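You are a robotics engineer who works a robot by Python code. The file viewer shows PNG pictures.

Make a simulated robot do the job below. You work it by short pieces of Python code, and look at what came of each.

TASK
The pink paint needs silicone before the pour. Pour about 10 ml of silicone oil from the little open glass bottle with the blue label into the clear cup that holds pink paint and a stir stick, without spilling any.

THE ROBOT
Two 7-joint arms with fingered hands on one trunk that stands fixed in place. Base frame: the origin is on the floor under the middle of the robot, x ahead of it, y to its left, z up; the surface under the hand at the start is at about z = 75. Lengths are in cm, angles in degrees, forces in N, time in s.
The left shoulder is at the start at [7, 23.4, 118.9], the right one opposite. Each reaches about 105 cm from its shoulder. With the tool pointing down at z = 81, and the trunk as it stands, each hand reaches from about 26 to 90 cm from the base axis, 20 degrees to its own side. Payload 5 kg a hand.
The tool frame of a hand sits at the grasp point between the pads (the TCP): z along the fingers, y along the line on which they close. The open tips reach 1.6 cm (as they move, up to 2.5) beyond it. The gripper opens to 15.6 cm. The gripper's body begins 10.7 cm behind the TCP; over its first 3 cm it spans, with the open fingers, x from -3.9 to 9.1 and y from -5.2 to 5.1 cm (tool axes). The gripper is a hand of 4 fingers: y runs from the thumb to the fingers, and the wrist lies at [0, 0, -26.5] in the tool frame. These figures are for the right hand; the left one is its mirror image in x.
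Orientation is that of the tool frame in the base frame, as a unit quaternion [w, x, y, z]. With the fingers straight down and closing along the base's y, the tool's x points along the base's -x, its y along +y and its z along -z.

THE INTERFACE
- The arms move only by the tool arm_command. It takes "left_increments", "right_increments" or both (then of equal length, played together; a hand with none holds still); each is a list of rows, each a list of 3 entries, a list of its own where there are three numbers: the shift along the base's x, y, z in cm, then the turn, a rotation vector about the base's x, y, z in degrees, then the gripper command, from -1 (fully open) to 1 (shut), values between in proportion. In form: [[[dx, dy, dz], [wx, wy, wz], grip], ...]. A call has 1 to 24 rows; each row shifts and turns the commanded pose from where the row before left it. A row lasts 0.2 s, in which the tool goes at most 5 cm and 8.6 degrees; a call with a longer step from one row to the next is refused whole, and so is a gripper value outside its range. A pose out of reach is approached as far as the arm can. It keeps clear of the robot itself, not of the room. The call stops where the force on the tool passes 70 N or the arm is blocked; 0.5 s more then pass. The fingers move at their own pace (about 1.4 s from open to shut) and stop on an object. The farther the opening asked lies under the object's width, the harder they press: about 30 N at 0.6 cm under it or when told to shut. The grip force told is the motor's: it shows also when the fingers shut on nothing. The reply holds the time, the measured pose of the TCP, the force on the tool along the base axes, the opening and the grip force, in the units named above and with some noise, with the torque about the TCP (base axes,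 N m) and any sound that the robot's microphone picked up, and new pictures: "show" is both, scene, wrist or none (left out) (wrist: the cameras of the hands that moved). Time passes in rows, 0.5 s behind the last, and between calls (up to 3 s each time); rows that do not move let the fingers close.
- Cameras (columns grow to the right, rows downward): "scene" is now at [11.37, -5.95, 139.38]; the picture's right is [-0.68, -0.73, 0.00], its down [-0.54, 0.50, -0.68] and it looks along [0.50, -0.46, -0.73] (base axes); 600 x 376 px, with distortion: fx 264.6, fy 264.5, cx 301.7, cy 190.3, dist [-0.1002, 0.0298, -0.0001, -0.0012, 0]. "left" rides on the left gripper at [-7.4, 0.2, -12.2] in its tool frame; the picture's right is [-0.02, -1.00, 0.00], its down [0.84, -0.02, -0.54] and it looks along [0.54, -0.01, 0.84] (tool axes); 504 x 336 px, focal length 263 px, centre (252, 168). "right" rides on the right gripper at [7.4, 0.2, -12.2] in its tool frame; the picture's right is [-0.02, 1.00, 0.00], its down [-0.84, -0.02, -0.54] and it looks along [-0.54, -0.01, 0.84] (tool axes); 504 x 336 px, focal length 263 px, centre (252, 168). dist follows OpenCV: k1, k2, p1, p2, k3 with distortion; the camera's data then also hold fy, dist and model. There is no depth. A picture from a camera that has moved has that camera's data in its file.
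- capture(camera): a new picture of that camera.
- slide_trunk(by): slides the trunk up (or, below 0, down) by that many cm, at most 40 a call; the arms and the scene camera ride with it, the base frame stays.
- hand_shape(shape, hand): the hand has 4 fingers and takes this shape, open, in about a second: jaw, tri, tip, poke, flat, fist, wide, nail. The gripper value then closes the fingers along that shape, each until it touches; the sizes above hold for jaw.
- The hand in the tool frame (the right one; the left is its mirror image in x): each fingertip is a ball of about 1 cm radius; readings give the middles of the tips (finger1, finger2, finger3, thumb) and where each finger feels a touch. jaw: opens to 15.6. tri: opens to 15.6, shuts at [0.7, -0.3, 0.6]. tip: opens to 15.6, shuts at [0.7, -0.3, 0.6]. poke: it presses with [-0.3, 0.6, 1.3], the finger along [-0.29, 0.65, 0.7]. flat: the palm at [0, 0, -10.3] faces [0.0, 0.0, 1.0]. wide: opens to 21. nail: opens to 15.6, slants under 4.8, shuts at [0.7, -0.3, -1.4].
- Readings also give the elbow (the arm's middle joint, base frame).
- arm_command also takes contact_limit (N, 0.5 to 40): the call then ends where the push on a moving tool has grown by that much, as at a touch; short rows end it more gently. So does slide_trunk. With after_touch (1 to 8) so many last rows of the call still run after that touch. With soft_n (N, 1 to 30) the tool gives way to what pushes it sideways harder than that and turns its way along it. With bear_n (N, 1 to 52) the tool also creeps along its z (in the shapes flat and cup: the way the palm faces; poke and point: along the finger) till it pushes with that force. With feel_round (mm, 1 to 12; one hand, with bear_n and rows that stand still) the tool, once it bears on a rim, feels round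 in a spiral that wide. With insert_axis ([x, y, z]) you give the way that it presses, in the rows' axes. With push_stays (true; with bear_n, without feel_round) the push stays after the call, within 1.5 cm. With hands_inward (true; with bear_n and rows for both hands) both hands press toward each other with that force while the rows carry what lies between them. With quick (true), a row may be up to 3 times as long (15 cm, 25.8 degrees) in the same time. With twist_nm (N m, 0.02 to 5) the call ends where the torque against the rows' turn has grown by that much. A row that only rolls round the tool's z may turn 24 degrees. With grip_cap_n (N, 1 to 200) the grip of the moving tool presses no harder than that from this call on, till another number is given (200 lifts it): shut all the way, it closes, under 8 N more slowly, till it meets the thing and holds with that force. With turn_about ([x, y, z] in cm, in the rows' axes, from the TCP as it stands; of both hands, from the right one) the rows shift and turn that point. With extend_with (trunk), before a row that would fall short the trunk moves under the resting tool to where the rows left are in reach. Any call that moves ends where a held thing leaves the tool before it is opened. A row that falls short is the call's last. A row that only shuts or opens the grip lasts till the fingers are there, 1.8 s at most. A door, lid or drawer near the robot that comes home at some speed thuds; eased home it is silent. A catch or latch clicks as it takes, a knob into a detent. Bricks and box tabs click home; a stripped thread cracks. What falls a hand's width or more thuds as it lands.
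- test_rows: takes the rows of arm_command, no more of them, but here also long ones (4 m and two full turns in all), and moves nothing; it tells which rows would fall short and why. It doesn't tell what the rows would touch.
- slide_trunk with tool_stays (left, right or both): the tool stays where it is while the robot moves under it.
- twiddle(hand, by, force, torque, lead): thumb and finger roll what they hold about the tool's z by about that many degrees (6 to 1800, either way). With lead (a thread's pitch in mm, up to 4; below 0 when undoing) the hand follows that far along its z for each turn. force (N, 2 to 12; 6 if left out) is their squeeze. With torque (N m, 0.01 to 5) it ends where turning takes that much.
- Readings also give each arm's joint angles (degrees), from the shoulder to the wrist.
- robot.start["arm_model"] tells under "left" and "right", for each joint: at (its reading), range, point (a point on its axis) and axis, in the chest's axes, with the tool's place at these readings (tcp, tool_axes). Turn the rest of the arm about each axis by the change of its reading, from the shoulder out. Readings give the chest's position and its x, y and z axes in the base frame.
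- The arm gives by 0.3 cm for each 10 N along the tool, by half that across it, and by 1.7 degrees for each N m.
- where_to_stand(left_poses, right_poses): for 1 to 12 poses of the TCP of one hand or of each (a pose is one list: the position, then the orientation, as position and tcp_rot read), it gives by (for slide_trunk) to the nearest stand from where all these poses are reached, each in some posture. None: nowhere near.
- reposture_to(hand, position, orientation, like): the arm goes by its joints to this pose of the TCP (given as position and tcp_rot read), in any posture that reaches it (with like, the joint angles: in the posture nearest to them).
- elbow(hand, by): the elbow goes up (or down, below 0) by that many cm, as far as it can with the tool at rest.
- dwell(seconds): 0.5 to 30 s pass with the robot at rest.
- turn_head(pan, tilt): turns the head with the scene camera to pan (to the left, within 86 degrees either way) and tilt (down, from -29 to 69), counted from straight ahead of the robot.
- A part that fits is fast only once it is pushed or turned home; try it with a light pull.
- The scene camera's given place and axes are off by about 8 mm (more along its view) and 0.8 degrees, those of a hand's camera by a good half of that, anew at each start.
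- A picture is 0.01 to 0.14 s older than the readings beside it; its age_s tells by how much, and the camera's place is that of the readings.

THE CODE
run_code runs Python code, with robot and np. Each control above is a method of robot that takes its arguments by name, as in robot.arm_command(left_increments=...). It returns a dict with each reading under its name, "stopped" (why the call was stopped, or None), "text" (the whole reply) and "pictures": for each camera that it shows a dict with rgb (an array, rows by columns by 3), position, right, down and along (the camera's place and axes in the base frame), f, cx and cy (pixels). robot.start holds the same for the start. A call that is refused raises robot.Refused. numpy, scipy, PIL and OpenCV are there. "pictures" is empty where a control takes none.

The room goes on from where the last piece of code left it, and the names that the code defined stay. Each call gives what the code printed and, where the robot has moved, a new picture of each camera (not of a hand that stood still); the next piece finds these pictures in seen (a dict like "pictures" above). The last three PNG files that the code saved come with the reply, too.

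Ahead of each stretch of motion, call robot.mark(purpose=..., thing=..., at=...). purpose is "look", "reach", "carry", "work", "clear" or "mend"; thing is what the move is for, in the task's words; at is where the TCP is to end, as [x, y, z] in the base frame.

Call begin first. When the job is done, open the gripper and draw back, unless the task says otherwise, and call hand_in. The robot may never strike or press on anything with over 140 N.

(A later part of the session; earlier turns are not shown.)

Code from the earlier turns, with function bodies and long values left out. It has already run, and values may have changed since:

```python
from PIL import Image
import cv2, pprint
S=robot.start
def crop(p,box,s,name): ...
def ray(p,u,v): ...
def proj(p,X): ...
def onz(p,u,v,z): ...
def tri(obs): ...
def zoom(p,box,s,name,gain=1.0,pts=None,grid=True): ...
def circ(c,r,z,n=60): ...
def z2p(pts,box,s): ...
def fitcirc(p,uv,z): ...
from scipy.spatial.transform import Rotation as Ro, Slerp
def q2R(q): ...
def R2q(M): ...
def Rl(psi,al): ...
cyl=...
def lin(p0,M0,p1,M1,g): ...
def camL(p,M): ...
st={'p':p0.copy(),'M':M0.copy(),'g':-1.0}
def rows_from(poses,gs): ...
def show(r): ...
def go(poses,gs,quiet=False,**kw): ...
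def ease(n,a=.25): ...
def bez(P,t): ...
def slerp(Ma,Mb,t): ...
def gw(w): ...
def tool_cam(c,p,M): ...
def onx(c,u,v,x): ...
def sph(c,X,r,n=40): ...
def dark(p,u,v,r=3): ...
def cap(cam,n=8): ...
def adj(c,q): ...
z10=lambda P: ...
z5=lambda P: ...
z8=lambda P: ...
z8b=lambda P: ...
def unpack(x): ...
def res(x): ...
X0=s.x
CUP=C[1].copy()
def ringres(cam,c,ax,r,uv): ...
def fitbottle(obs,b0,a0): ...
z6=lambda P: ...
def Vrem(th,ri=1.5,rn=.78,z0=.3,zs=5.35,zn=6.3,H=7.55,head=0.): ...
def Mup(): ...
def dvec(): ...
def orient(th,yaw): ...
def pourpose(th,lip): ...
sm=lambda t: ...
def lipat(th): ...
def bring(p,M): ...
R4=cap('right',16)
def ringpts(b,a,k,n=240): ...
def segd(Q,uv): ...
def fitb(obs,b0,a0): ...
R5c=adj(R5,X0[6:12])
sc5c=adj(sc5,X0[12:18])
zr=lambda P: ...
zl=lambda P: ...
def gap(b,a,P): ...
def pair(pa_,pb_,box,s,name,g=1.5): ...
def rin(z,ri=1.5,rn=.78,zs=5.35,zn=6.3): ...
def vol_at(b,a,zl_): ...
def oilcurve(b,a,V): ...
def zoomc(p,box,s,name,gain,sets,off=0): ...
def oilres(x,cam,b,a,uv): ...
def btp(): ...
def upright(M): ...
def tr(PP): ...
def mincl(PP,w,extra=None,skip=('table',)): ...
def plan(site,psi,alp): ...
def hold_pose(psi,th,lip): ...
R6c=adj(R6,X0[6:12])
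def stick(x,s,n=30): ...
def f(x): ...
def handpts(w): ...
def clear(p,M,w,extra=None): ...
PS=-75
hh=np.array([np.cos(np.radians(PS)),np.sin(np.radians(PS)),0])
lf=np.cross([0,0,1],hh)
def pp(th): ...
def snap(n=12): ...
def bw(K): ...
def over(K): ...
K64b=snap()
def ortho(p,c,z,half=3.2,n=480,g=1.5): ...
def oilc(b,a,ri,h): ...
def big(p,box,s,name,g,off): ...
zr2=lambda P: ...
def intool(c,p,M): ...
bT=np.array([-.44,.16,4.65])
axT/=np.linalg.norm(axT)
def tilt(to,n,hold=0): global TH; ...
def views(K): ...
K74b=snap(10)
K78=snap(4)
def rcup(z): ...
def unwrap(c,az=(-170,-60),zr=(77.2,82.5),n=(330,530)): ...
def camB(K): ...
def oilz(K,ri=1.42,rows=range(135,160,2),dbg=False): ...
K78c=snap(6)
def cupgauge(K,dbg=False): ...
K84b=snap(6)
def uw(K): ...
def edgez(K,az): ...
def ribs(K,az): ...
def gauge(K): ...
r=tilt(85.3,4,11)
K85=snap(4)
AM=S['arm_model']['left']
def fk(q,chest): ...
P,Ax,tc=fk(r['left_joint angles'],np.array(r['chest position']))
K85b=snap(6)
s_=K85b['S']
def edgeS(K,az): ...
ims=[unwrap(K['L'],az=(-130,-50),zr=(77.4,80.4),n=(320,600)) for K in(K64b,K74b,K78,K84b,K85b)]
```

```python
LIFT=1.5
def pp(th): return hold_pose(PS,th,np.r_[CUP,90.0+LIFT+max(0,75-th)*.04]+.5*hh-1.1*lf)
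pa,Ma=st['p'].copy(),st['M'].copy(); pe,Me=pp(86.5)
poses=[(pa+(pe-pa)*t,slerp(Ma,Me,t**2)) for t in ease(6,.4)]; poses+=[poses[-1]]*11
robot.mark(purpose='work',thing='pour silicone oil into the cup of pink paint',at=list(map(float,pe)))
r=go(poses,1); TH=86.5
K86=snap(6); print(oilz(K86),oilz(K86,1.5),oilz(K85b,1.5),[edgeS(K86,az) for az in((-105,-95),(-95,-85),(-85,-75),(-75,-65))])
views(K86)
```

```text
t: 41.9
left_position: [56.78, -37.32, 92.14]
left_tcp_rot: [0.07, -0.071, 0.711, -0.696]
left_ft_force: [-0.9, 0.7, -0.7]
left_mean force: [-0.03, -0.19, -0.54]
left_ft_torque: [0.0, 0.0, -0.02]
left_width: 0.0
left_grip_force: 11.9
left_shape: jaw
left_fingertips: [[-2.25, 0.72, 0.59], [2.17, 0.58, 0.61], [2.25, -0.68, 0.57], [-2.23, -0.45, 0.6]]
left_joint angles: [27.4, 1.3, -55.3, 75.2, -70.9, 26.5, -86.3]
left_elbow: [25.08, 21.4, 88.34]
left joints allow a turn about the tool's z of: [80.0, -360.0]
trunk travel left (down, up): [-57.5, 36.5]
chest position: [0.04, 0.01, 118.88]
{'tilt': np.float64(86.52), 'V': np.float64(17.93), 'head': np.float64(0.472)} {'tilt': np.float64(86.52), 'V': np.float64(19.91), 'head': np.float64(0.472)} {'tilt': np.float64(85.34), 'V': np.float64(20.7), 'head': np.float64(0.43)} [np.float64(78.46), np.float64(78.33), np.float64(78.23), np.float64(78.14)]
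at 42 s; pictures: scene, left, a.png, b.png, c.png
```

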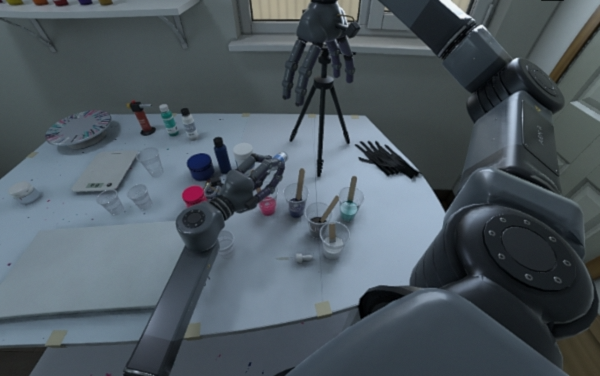

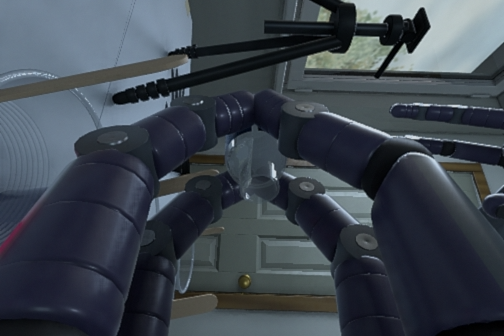

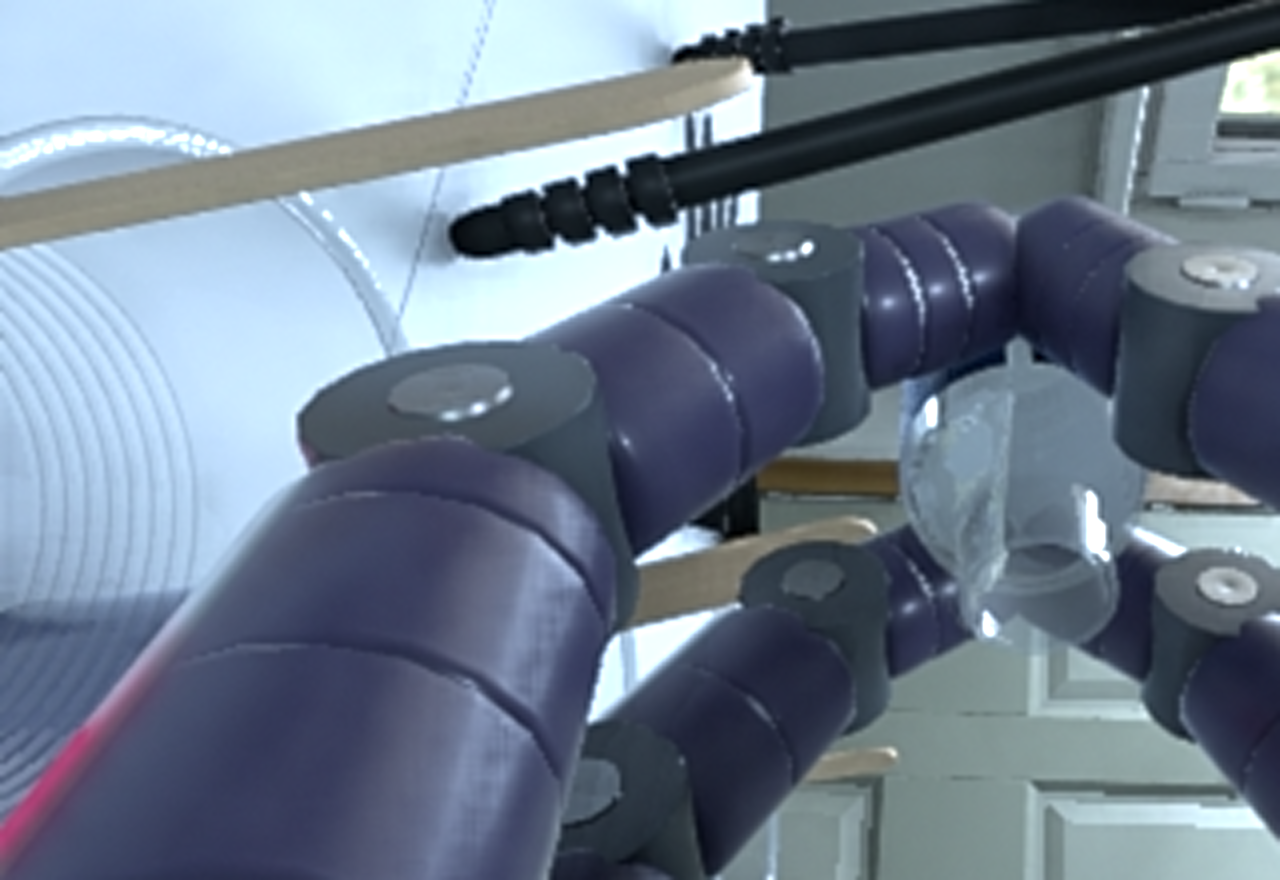

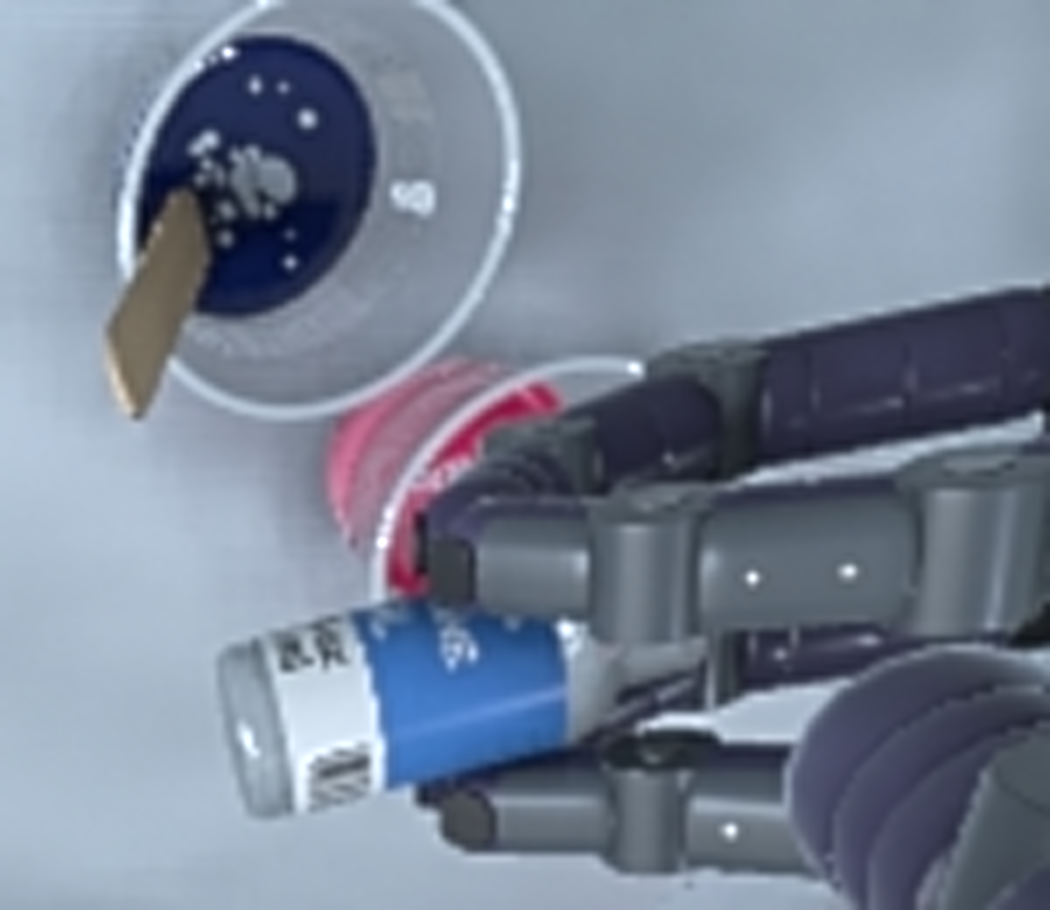

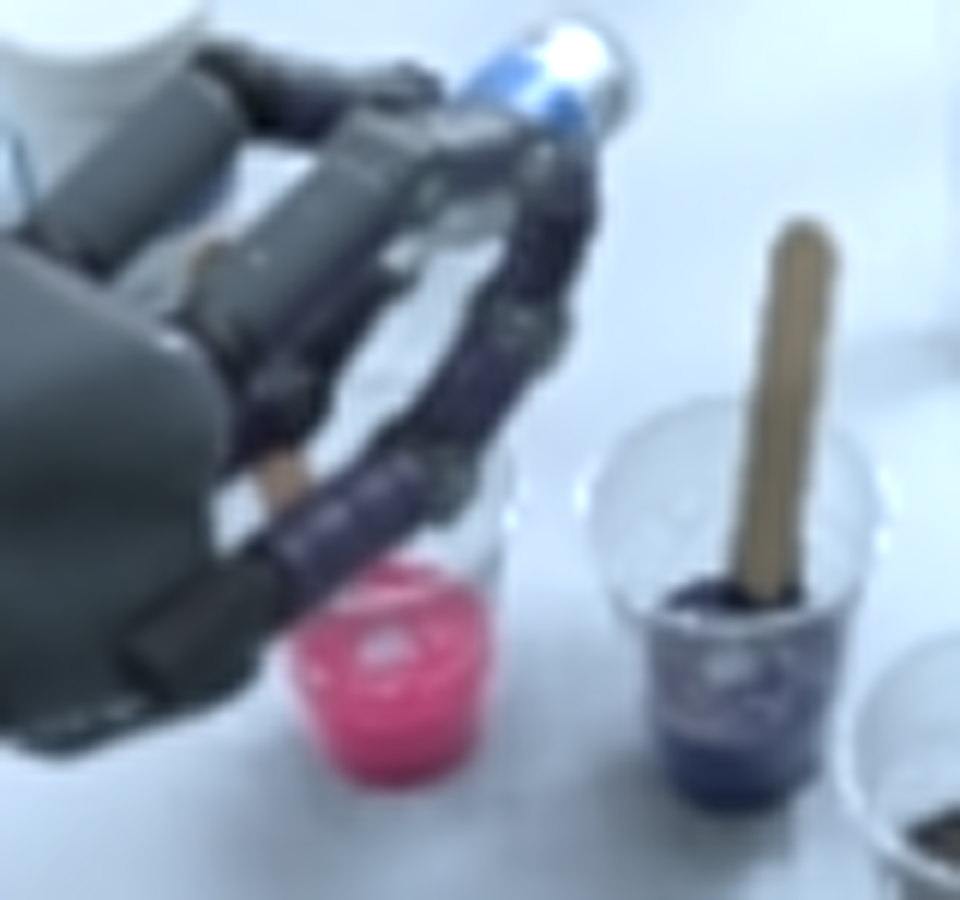

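```python
K86b=snap(12); print(oilz(K86b,dbg=True))
base={'R':R6c,'S':sc5c}
pair(K64b['S'],K86b['S'],(252,190,284,222),18,'a.png',1.6)
pair(R6c,K86b['R'],(335,45,380,90),13,'b.png',1.3)
def blob(K):
    f=K['S']['f32'][201:209,263:272]; w=f[...,1]/f[...,0]; w=np.clip(w-(w.min()+w.max())/2,0,None); yy,xx=np.mgrid[201:209,263:272]; return np.round([(w*xx).sum()/w.sum(),(w*yy).sum()/w.sum()],2)
for n in('K64b','K74b','K78','K78c','K84','K84b','K85b','K86b'): print(n,blob(globals()[n]))
print(proj(K86b['S'],[[57.1,-33.2,77.9],[57.1,-33.2,78.4]]))
ims=[unwrap(c,az=(90,200),zr=(77,80),n=(440,400)) for c in(R5c,R6c,K86b['R'])]
Image.fromarray(np.clip(np.hstack(ims)*1.4,0,255).astype(np.uint8)).save('c.png')
```

```text
[271.3 274.1 253.2 253.  252.8 252.4 252.5 252.1 251.9 251.5 251.7 251.6
 251.2] [ 1.19  1.32  0.04  0.03  0.02  0.    0.01 -0.01 -0.02 -0.04 -0.02 -0.02
 -0.05]
{'tilt': np.float64(86.52), 'V': np.float64(17.93), 'head': np.float64(0.472)}
K64b [266.27 203.63]
K74b [266.33 203.73]
K78 [266.03 203.41]
K78c [265.96 203.41]
K84 [265.59 202.75]
K84b [265.57 202.73]
K85b [265.53 202.49]
K86b [266.41 203.16]
[[266.34 204.85]
 [266.17 203.79]]
at 42 s; pictures: a.png, b.png, c.png
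```

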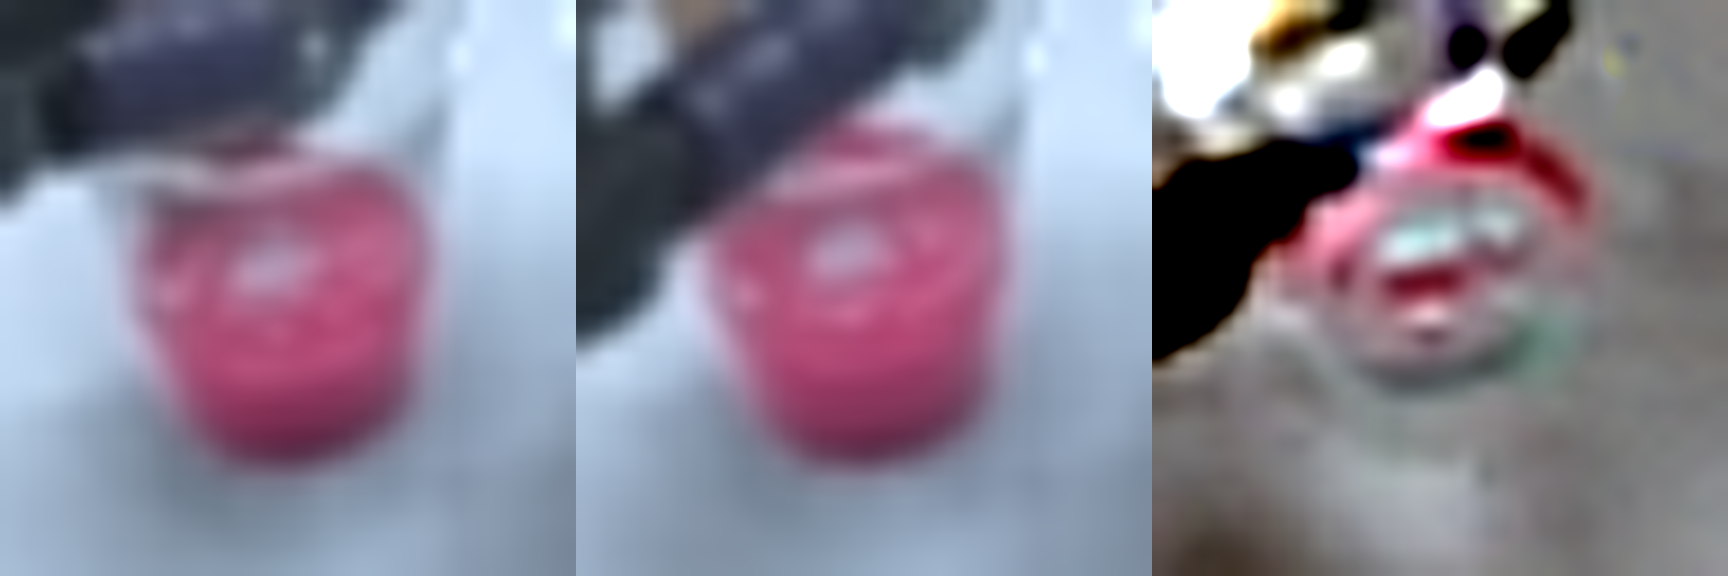

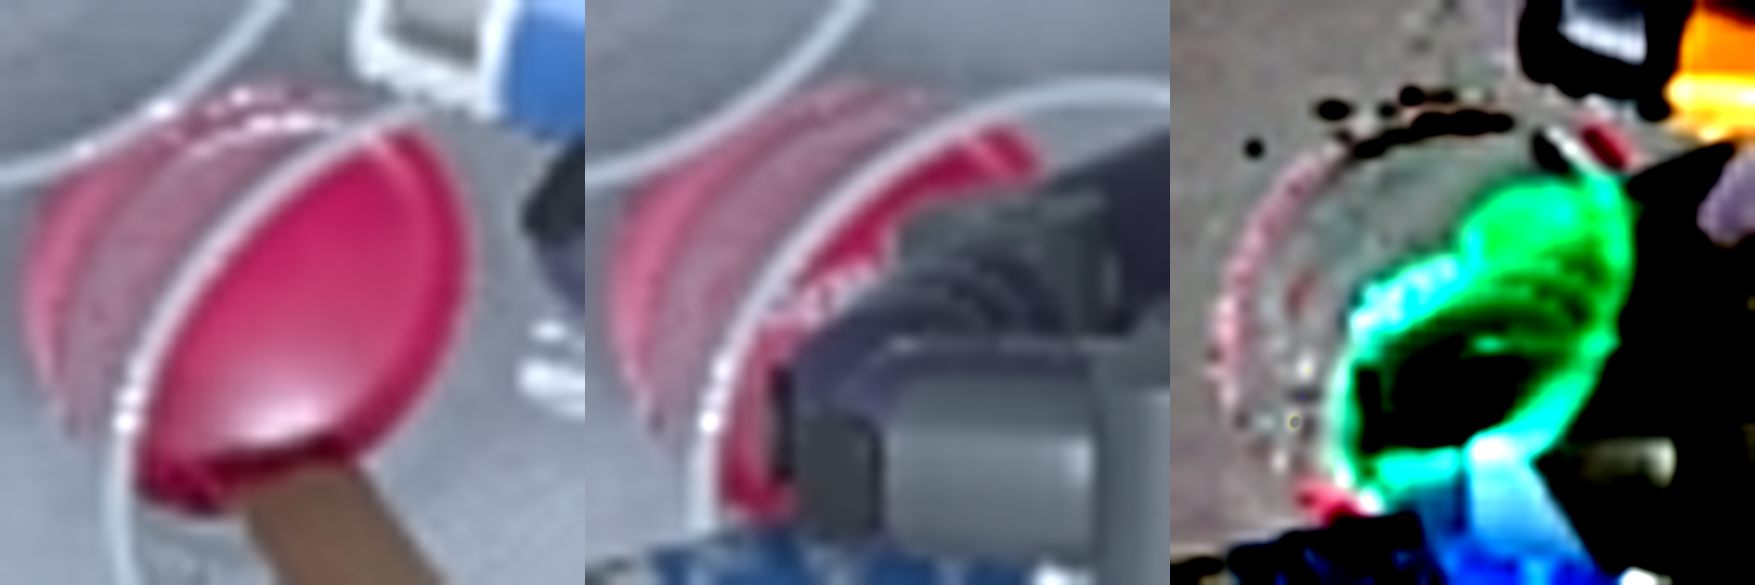

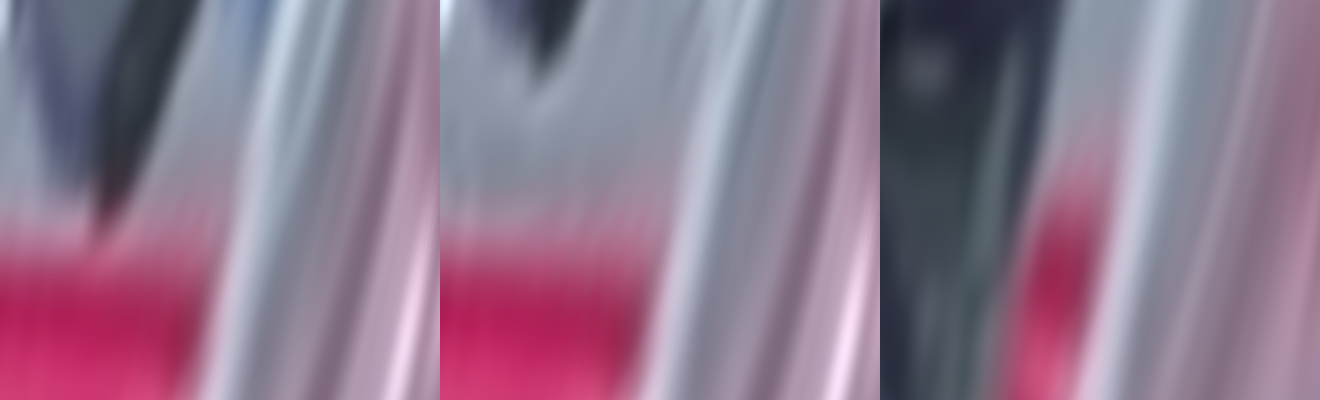

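```python
def edgeR(c,az):
    U=unwrap(c,az=az,zr=(77,80),n=(10,301)); z=np.linspace(80,77,301); red=((U[...,0]-U[...,1])/U.sum(2)).mean(1)
    lo=red[(z>79.4)].mean(); hi=red.max(); return round(z[np.argmax(red>(lo+hi)/2)],3)
for az in((134,138),(137,141),(140,144)): print(az,[edgeR(c,az) for c in(adj(R4,X0[6:12]),R5c,R6c,K86['R'],K86b['R'])])
def blob(K):
    f=cv2.resize(K['S']['f32'][198:212,260:274],None,fx=10,fy=10,interpolation=cv2.INTER_CUBIC); w=f[...,1]
    sub=w[40:95,40:95]; m=np.clip(sub-(sub.max()-.35*(sub.max()-np.median(w[50:110,30:110]))),0,None); yy,xx=np.mgrid[40:95,40:95]
    return np.round([260+((m*xx).sum()/m.sum()+.5)/10-.5,198+((m*yy).sum()/m.sum()+.5)/10-.5],2)
for n in('K64b','K74b','K78','K78c','K84','K84b','K85b','K86','K86b'): v=blob(globals()[n]); print(n,v,round((blob(K64b)[1]-v[1])/2.12,2))
```

```text
(134, 138) [np.float64(78.1), np.float64(78.1), np.float64(78.08), np.float64(78.43), np.float64(78.43)]
(137, 141) [np.float64(78.22), np.float64(78.22), np.float64(78.21), np.float64(78.5), np.float64(78.5)]
(140, 144) [np.float64(78.46), np.float64(78.46), np.float64(78.43), np.float64(78.67), np.float64(78.66)]
K64b [266.52 204.53] 0.0
K74b [266.51 204.53] 0.0
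K78 [266.51 204.54] -0.0
K78c [266.48 204.54] -0.0
K84 [266.62 204.18] 0.17
K84b [266.6 204.2] 0.16
K85b [266.52 203.75] 0.37
K86 [266.48 203.65] 0.42
K86b [266.49 203.64] 0.42
at 42 s; pictures: none, as the robot has not moved
```

```python
LIFT=2.0
pa,Ma=st['p'].copy(),st['M'].copy(); pe,Me=pp(87.7)
poses=[(pa+(pe-pa)*t,slerp(Ma,Me,t)) for t in ease(4,.4)]; poses+=[poses[-1]]*11
robot.mark(purpose='work',thing='pour silicone oil into the cup of pink paint',at=list(map(float,pe)))
r=go(poses,1); TH=87.7
K87=snap(8); print(oilz(K87),oilz(K87,1.5),[edgeS(K87,az) for az in((-105,-95),(-95,-85),(-85,-75),(-75,-65))],(blob(K64b)[1]-blob(K87)[1])/2.12)
for az in((126,130),(130,134),(134,138),(137,141)): print(az,[edgeR(c,az) for c in(R6c,K86b['R'],K87['R'])])
pair(R6c,K87['R'],(335,45,380,90),13,'b.png',1.3)
zoomc(K87['L'],(140,115,295,215),7,'c.png',2.5,[],25)
```

```text
t: 45.0
left_position: [56.68, -37.3, 92.69]
left_tcp_rot: [0.072, -0.07, 0.705, -0.703]
left_ft_force: [0.5, 0.1, 0.5]
left_mean force: [0.04, 0.07, -0.56]
left_ft_torque: [-0.01, 0.02, 0.01]
left_width: 0.0
left_grip_force: 12.1
left_shape: jaw
left_fingertips: [[-2.25, 0.72, 0.59], [2.17, 0.58, 0.61], [2.25, -0.68, 0.57], [-2.23, -0.45, 0.6]]
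left_joint angles: [26.8, 0.9, -54.6, 75.5, -70.3, 26.8, -87.6]
left_elbow: [24.58, 21.14, 88.7]
left joints allow a turn about the tool's z of: [80.0, -360.0]
trunk travel left (down, up): [-57.5, 36.5]
chest position: [0.04, 0.01, 118.88]
{'tilt': np.float64(87.45), 'V': np.float64(17.1), 'head': np.float64(0.491)} {'tilt': np.float64(87.45), 'V': np.float64(19.07), 'head': np.float64(0.492)} [np.float64(78.49), np.float64(78.38), np.float64(78.28), np.float64(78.18)] 0.43396226415093747
(126, 130) [np.float64(78.02), np.float64(78.22), np.float64(78.46)]
(130, 134) [np.float64(78.02), np.float64(78.34), np.float64(78.53)]
(134, 138) [np.float64(78.08), np.float64(78.43), np.float64(78.55)]
(137, 141) [np.float64(78.21), np.float64(78.5), np.float64(78.59)]
at 45 s; pictures: scene, left, b.png, c.png
```

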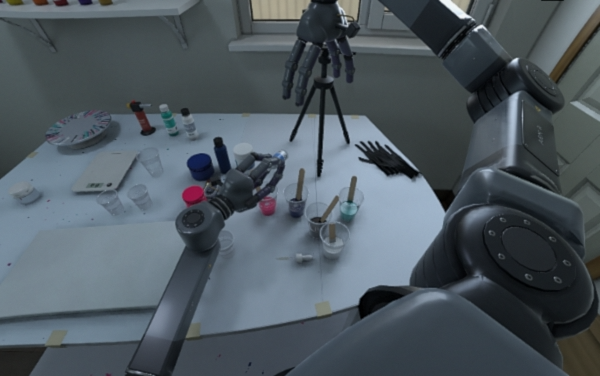

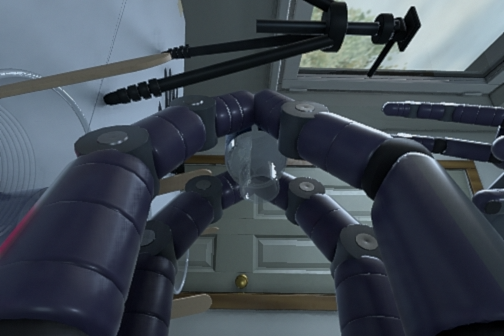

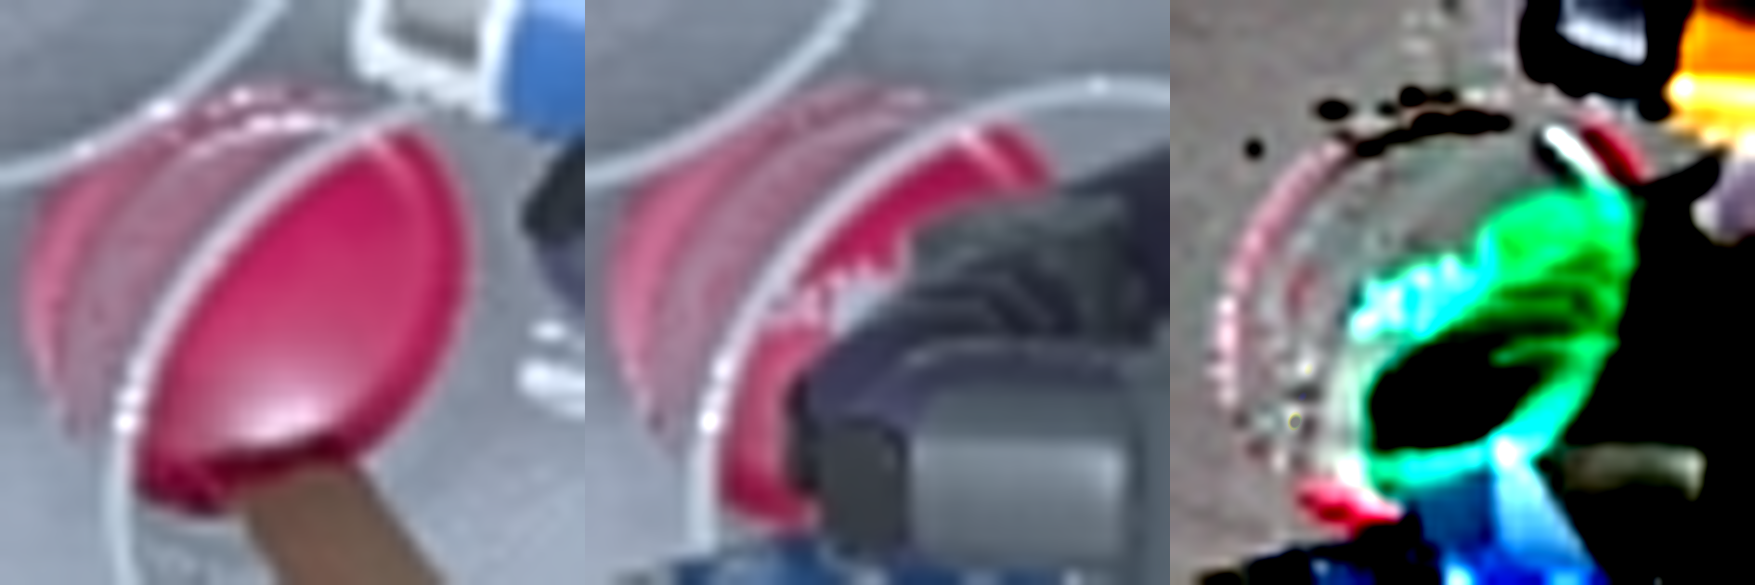

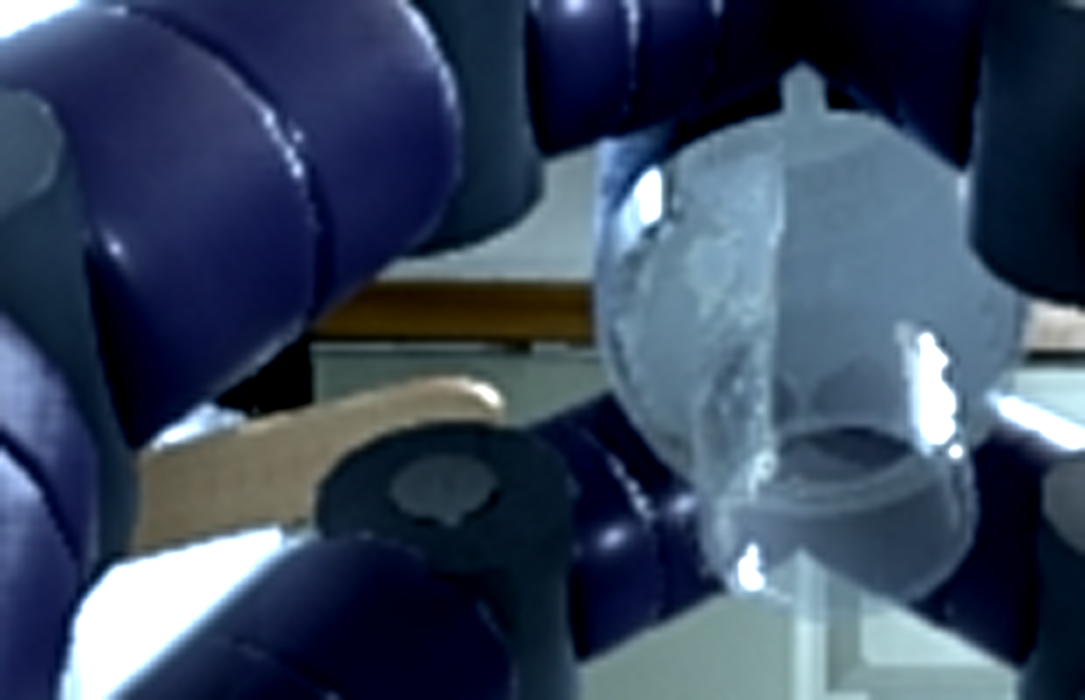

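```python
B0=np.array([64.08,-26.2]); cyl['water']=(52.7,-15.55,3.2,82.2)
def lean(M,k):
    return slerp(M,upright(M),k)
back=[pp(t) for t in(75,60)]
for site,psi,k in[((64,-26),-70,1),((63.5,-25),-70,1),((63,-24.7),-70,1),((63,-24.7),-62,1),((63,-24.7),-70,.3),((62.5,-24.2),-70,1),((62.5,-24.2),-62,1),((62.5,-24.2),-70,.3),((63.5,-24),-70,.3),((63.5,-24),-70,1)]:
    Mv=lean(Rl(psi,90),k); pv=np.array([*site,75.1])-Mv@bT
    PP=back+[(np.array([57,-28,94.]),slerp(back[1][1],Mv,.55)),(pv+[-1,0,11],slerp(back[1][1],Mv,.9)),(pv+[0,0,5],Mv),(pv,Mv),(pv+[0,0,6],Mv)]
    print(site,psi,k,round(np.linalg.norm(np.array(site)-B0),1),mincl([(pv+[0,0,z],Mv) for z in(0,1,2,4,6)],2.6),tr(PP))
```

```text
(64, -26) -70 1 0.2 {'pinkcup': -0.3, 'stick': 0.4} left hand would fall short: row 5, 6, 7 (row 5: joint 2 at its end (1 is at the shoulder); short by 2.9 cm and 5.0 degrees; t
(63.5, -25) -70 1 1.3 {'pinkcup': 0.2, 'stick': 1.1} left hand would fall short: row 6, 7 (row 6: the arm would meet the robot's body; short by 4.9 cm and 0.0 degrees; another po
(63, -24.7) -70 1 1.8 {'pinkcup': 0.2, 'stick': 1.4} left hand would fall short: row 6 (row 6: the arm would meet the robot's body; short by 2.1 cm and 0.0 degrees; another postu
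(63, -24.7) -62 1 1.8 {'pinkcup': 0.1, 'stick': 1.2} left hand would fall short: row 6 (row 6: the arm would meet the robot's body; short by 1.6 cm and 0.0 degrees; another postu
(63, -24.7) -70 0.3 1.8 {'pinkcup': 0.3, 'stick': 1.9} every row is in reach
(62.5, -24.2) -70 1 2.5 {'pinkcup': 0.5, 'stick': 1.9} every row is in reach
(62.5, -24.2) -62 1 2.5 {'pinkcup': 0.3, 'stick': 1.6} every row is in reach
(62.5, -24.2) -70 0.3 2.5 {'pinkcup': 0.7, 'stick': 1.6} every row is in reach
(63.5, -24) -70 0.3 2.3 {'pinkcup': 1.1} every row is in reach
(63.5, -24) -70 1 2.3 {'pinkcup': 1.0, 'stick': 2.1} left hand would fall short: row 6 (row 6: the arm would meet the robot's body; short by 0.8 cm and 0.0 degrees; another postu
at 45 s; pictures: scene
```

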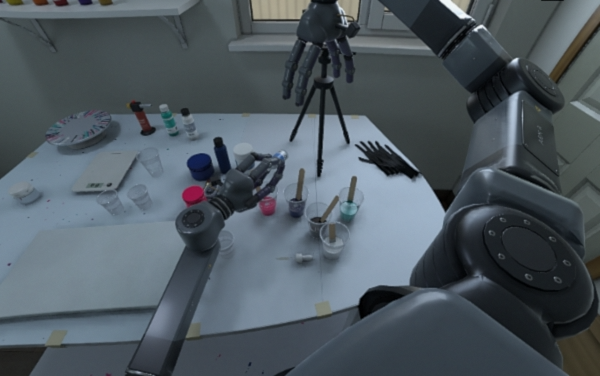

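```python
robot.mark(purpose='work',thing='end the pour of silicone oil over the cup of pink paint',at=list(map(float,pp(58)[0])))
r=tilt(58,9)
KB=snap(10)
for K in(K64b,KB):
    print([round(edgez(K,az),3) for az in((-68,-62),(-74,-68),(-86,-80),(-140,-132))],ribs(K,(-68,-62)),ribs(K,(-86,-80)))
ims=[unwrap(K['L'],az=(-170,-40),zr=(77.2,82.2),n=(520,750)) for K in(K64b,KB)]
Image.fromarray(np.clip(np.hstack(ims)*1.7,0,255).astype(np.uint8)).save('a.png')
zoomc(KB['L'],(0,30,320,250),4,'b.png',1.7,[])
```

```text
t: 47.3
left_position: [56.84, -37.1, 91.87]
left_tcp_rot: [0.042, -0.1, 0.858, -0.501]
left_ft_force: [0.7, 0.7, -1.3]
left_ft_torque: [0.01, 0.03, 0.01]
left_width: 0.0
left_grip_force: 11.6
left_shape: jaw
left_fingertips: [[-2.25, 0.72, 0.59], [2.17, 0.58, 0.61], [2.25, -0.68, 0.57], [-2.23, -0.45, 0.6]]
left_joint angles: [61.5, 8.5, -76.6, 78.5, -99.6, 34.0, -21.1]
left_elbow: [38.16, 25.5, 102.69]
left joints allow a turn about the tool's z of: [150.0, -210.0]
trunk travel left (down, up): [-57.5, 36.5]
chest position: [0.05, 0.01, 118.88]
[np.float64(78.083), np.float64(78.069), np.float64(78.028), np.float64(77.867)] [81.63 81.39 81.15 80.91 80.67 80.45 80.21 79.96 79.72] [81.57 81.34 81.1  80.86 80.62 80.38 80.15 79.9 ]
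[np.float64(78.539), np.float64(78.521), np.float64(78.509), np.float64(78.441)] [81.6  81.33 81.09 80.85 80.62 80.38 80.15 79.91 79.61] [81.55 81.3  81.06 80.82 80.58 80.35 80.11 79.87]
at 48 s; pictures: scene, left, a.png, b.png
```

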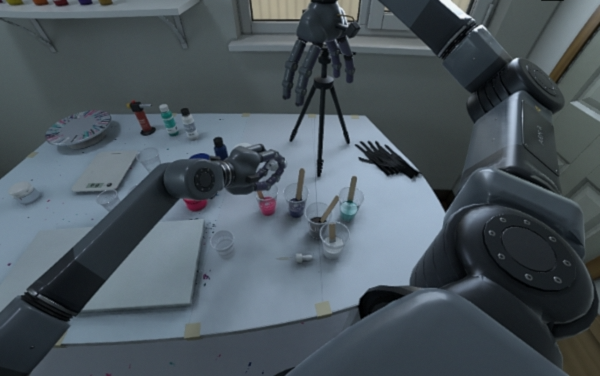

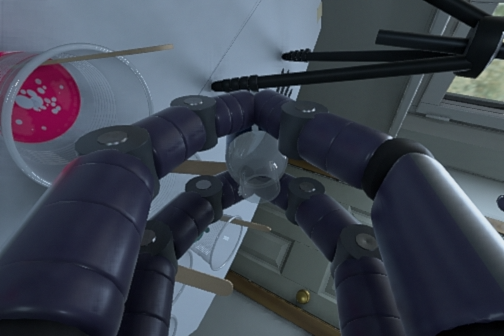

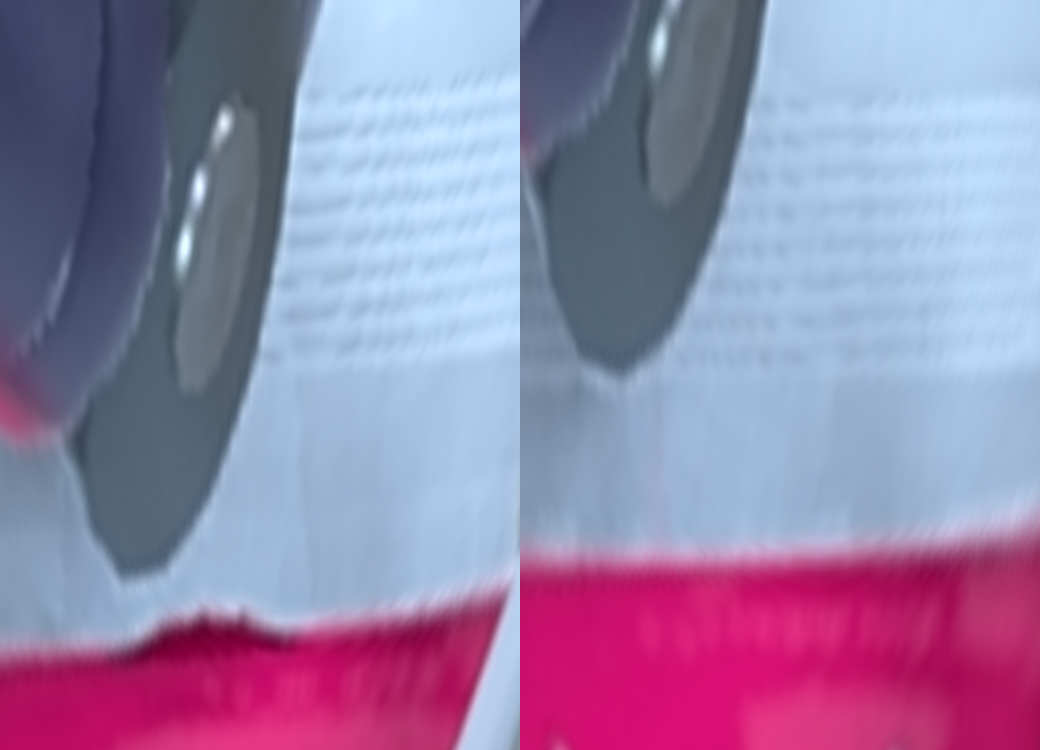

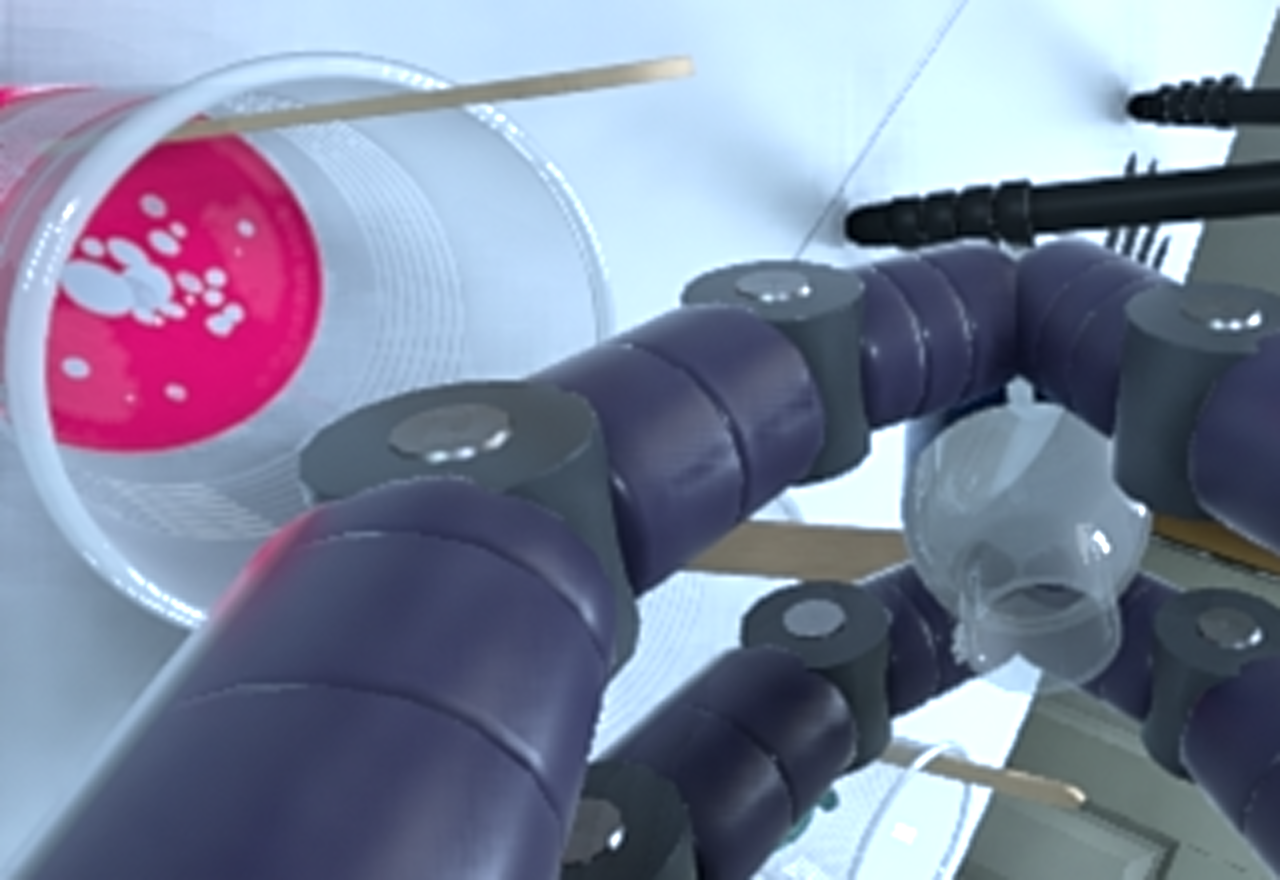

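```python
SITE=np.array([63.1,-23.6,75.12]); Mv=lean(Rl(-74,90),.7)
low=min((ringpts(bT,axT,'base',60)@Mv.T)[:,2]-(Mv@bT)[2])-.08
pv=SITE-Mv@bT+[0,0,-low*1.0-.0]; print(low,pv,np.degrees(np.arccos((Mv@axT)[2])))
pa,Ma=st['p'].copy(),st['M'].copy(); ba=pa+Ma@bT; be=pv+Mv@bT
ts=ease(24,.28); poses=[]
for t in ts:
    M=slerp(Ma,Mv,float(np.clip(t/.8,0,1))**.95 if t<.8 else 1.0)
    bb=bez([ba,[54.5,-33,91],[55.5,-24.5,91],[63.6,-23,89],be+[0,0,5],be],t); poses.append((bb-M@bT,M))
# round off the end of the turn
poses=[(p,M) for p,M in poses]
fr=np.array([min(1,t/.78) for t in ts]); fr=np.convolve(np.r_[0,fr,1],[.25,.5,.25],'valid'); fr[-1]=1
poses=[]
for t,f in zip(ts,fr):
    M=slerp(Ma,Mv,f); bb=bez([ba,[54.5,-33,91],[55.5,-24.5,91],[63.6,-23,89],be+[0,0,5],be],t); poses.append((bb-M@bT,M))
    print(poses[-1][0],round(np.degrees(np.arccos((M@axT)[2]))),clear(*poses[-1],0,btp()))
rows=rows_from(poses,[1]*24); print(max(np.linalg.norm(r_[1]) for r_ in rows),max(np.linalg.norm(r_[0]) for r_ in rows))
print(tr(poses)); print(mincl([(pv+[0,0,z],Mv) for z in(0,1,2,4,6)],2.8))
```

```text
-0.03539693249252711 [ 63.   -23.37  79.82] 1.2373554419594852
[ 56.63 -36.96  91.87] 58 {'navystick': 3.7, 'stick': 1.7}
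[ 56.49 -36.47  92.02] 57 {'navystick': 3.9, 'stick': 1.7}
[ 56.28 -35.64  92.26] 56 {'stick': 1.7}
[ 56.07 -34.5   92.58] 54 {'stick': 1.7}
[ 55.91 -33.07  92.93] 51 {'stick': 2.2}
[ 55.88 -31.41  93.29] 48 {'stick': 2.7}
[ 56.08 -29.6   93.58] 44 {'stick': 3.1}
[ 56.52 -27.95  93.73] 40 {'stick': 2.8}
[ 57.16 -26.53  93.71] 36 {'stick': 3.0}
[ 57.94 -25.38  93.49] 32 {'stick': 3.4}
[ 58.79 -24.47  93.05] 27 {'stick': 4.0}
[ 59.67 -23.81  92.4 ] 23 {}
[ 60.51 -23.39  91.52] 18 {}
[ 61.26 -23.16  90.41] 14 {}
[ 61.88 -23.12  89.1 ] 9 {}
[ 62.32 -23.21  87.6 ] 5 {'stick': 3.9}
[ 62.64 -23.31  85.94] 2 {'pinkcup': 3.9, 'stick': 3.7}
[ 62.85 -23.33  84.26] 1 {'pinkcup': 3.2, 'stick': 3.6}
[ 62.96 -23.34  82.83] 1 {'pinkcup': 2.8, 'table': 3.1, 'stick': 3.5}
[ 63.   -23.35  81.69] 1 {'pinkcup': 2.5, 'table': 1.9, 'stick': 3.3}
[ 63.01 -23.37  80.84] 1 {'pinkcup': 2.2, 'table': 1.1, 'stick': 2.6}
[ 63.   -23.37  80.26] 1 {'pinkcup': 2.0, 'table': 0.5, 'stick': 2.2}
[ 63.   -23.37  79.93] 1 {'pinkcup': 1.9, 'table': 0.2, 'stick': 2.0}
[ 63.   -23.37  79.82] 1 {'pinkcup': 1.9, 'table': 0.1, 'stick': 2.0}
7.608183263453717 1.8432823660879363
every row is in reach
{'pinkcup': 1.5, 'stick': 2.0}
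at 48 s; pictures: scene
```

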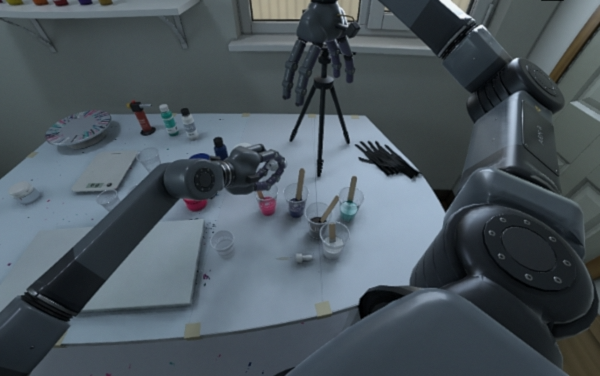

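```python
poses2=[(p+np.array([0,0,.5])*t,M) for (p,M),t in zip(poses,ts)]
robot.mark(purpose='carry',thing='little glass bottle of silicone oil, back to its place',at=list(map(float,pv)))
r=go(poses2,1)
if not r['stopped']:
    La=cap('left',4); d=np.abs(La['f32'][150:205,225:285]-KB['L']['f32'][150:205,225:285]).mean()
    pair(KB['L'],La,(205,115,295,215),5,'a.png',2.0)
```

```text
t: 53.6
left_position: [63.1, -23.5, 80.27]
left_tcp_rot: [-0.025, 0.602, 0.798, 0.002]
left_ft_force: [-0.3, 0.2, -1.2]
left_ft_torque: [0.0, -0.01, 0.02]
left_width: 0.0
left_grip_force: 12.1
left_shape: jaw
left_fingertips: [[-2.25, 0.72, 0.59], [2.17, 0.58, 0.61], [2.25, -0.68, 0.57], [-2.23, -0.45, 0.6]]
left_joint angles: [80.0, -18.3, -93.2, 29.3, -94.3, 84.5, -115.9]
left_elbow: [38.84, 9.11, 112.78]
left joints allow a turn about the tool's z of: [50.0, -280.0]
trunk travel left (down, up): [-57.5, 36.5]
chest position: [0.05, 0.01, 118.88]
at 54 s; pictures: scene, left, a.png
```

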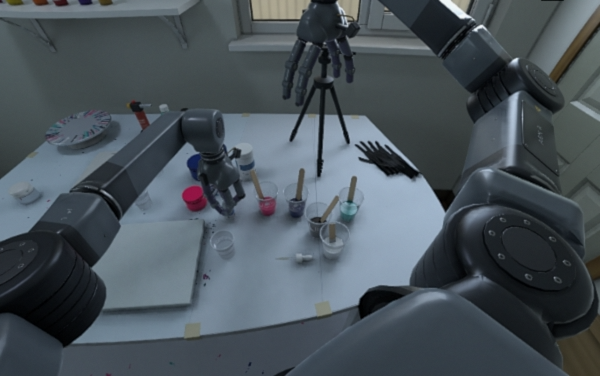

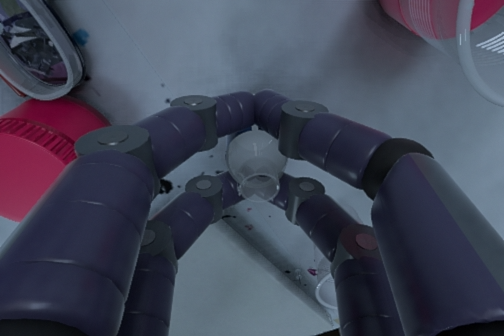

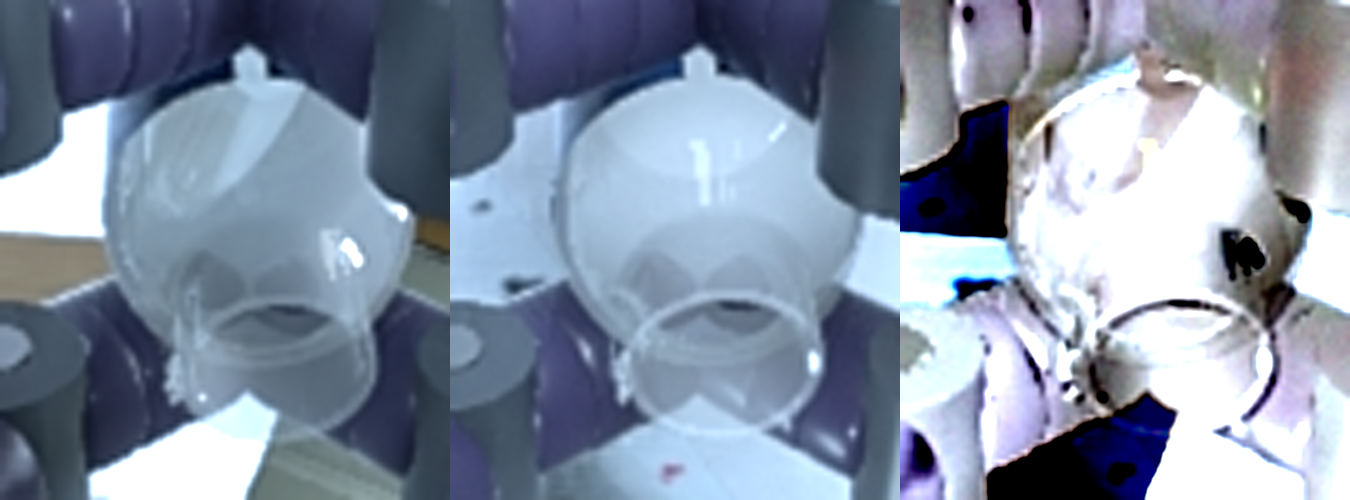

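```python
pa,Ma=st['p'].copy(),st['M'].copy()
robot.mark(purpose='carry',thing='little glass bottle of silicone oil, back to its place',at=list(map(float,pa-[0,0,.75])))
r=go([(pa-np.array([0,0,.15*k]),Ma) for k in range(1,6)],1,contact_limit=2.0)
Lb=cap('left',4); pair(La,Lb,(205,115,295,215),5,'a.png',2.0)
```

```text
t: 54.9
left_position: [63.08, -23.47, 80.12]
left_tcp_rot: [-0.025, 0.602, 0.798, 0.002]
left_ft_force: [0.0, 0.2, 1.3]
left_ft_torque: [0.06, 0.01, -0.01]
left_width: 0.0
left_grip_force: 11.8
left_shape: jaw
left_fingertips: [[-2.25, 0.72, 0.59], [2.17, 0.58, 0.61], [2.25, -0.68, 0.57], [-2.23, -0.45, 0.6]]
left_joint angles: [79.9, -18.5, -93.3, 28.9, -94.3, 84.4, -116.0]
left_elbow: [38.65, 9.26, 112.86]
left joints allow a turn about the tool's z of: [50.0, -280.0]
trunk travel left (down, up): [-57.4, 36.6]
chest position: [0.03, 0.02, 118.88]
stopped in row 4 (left hand): the force on the tool changed by as much as was asked; the commanded pose now lies on the row's line, as far along as the tool got
at 55 s; pictures: scene, a.png
```

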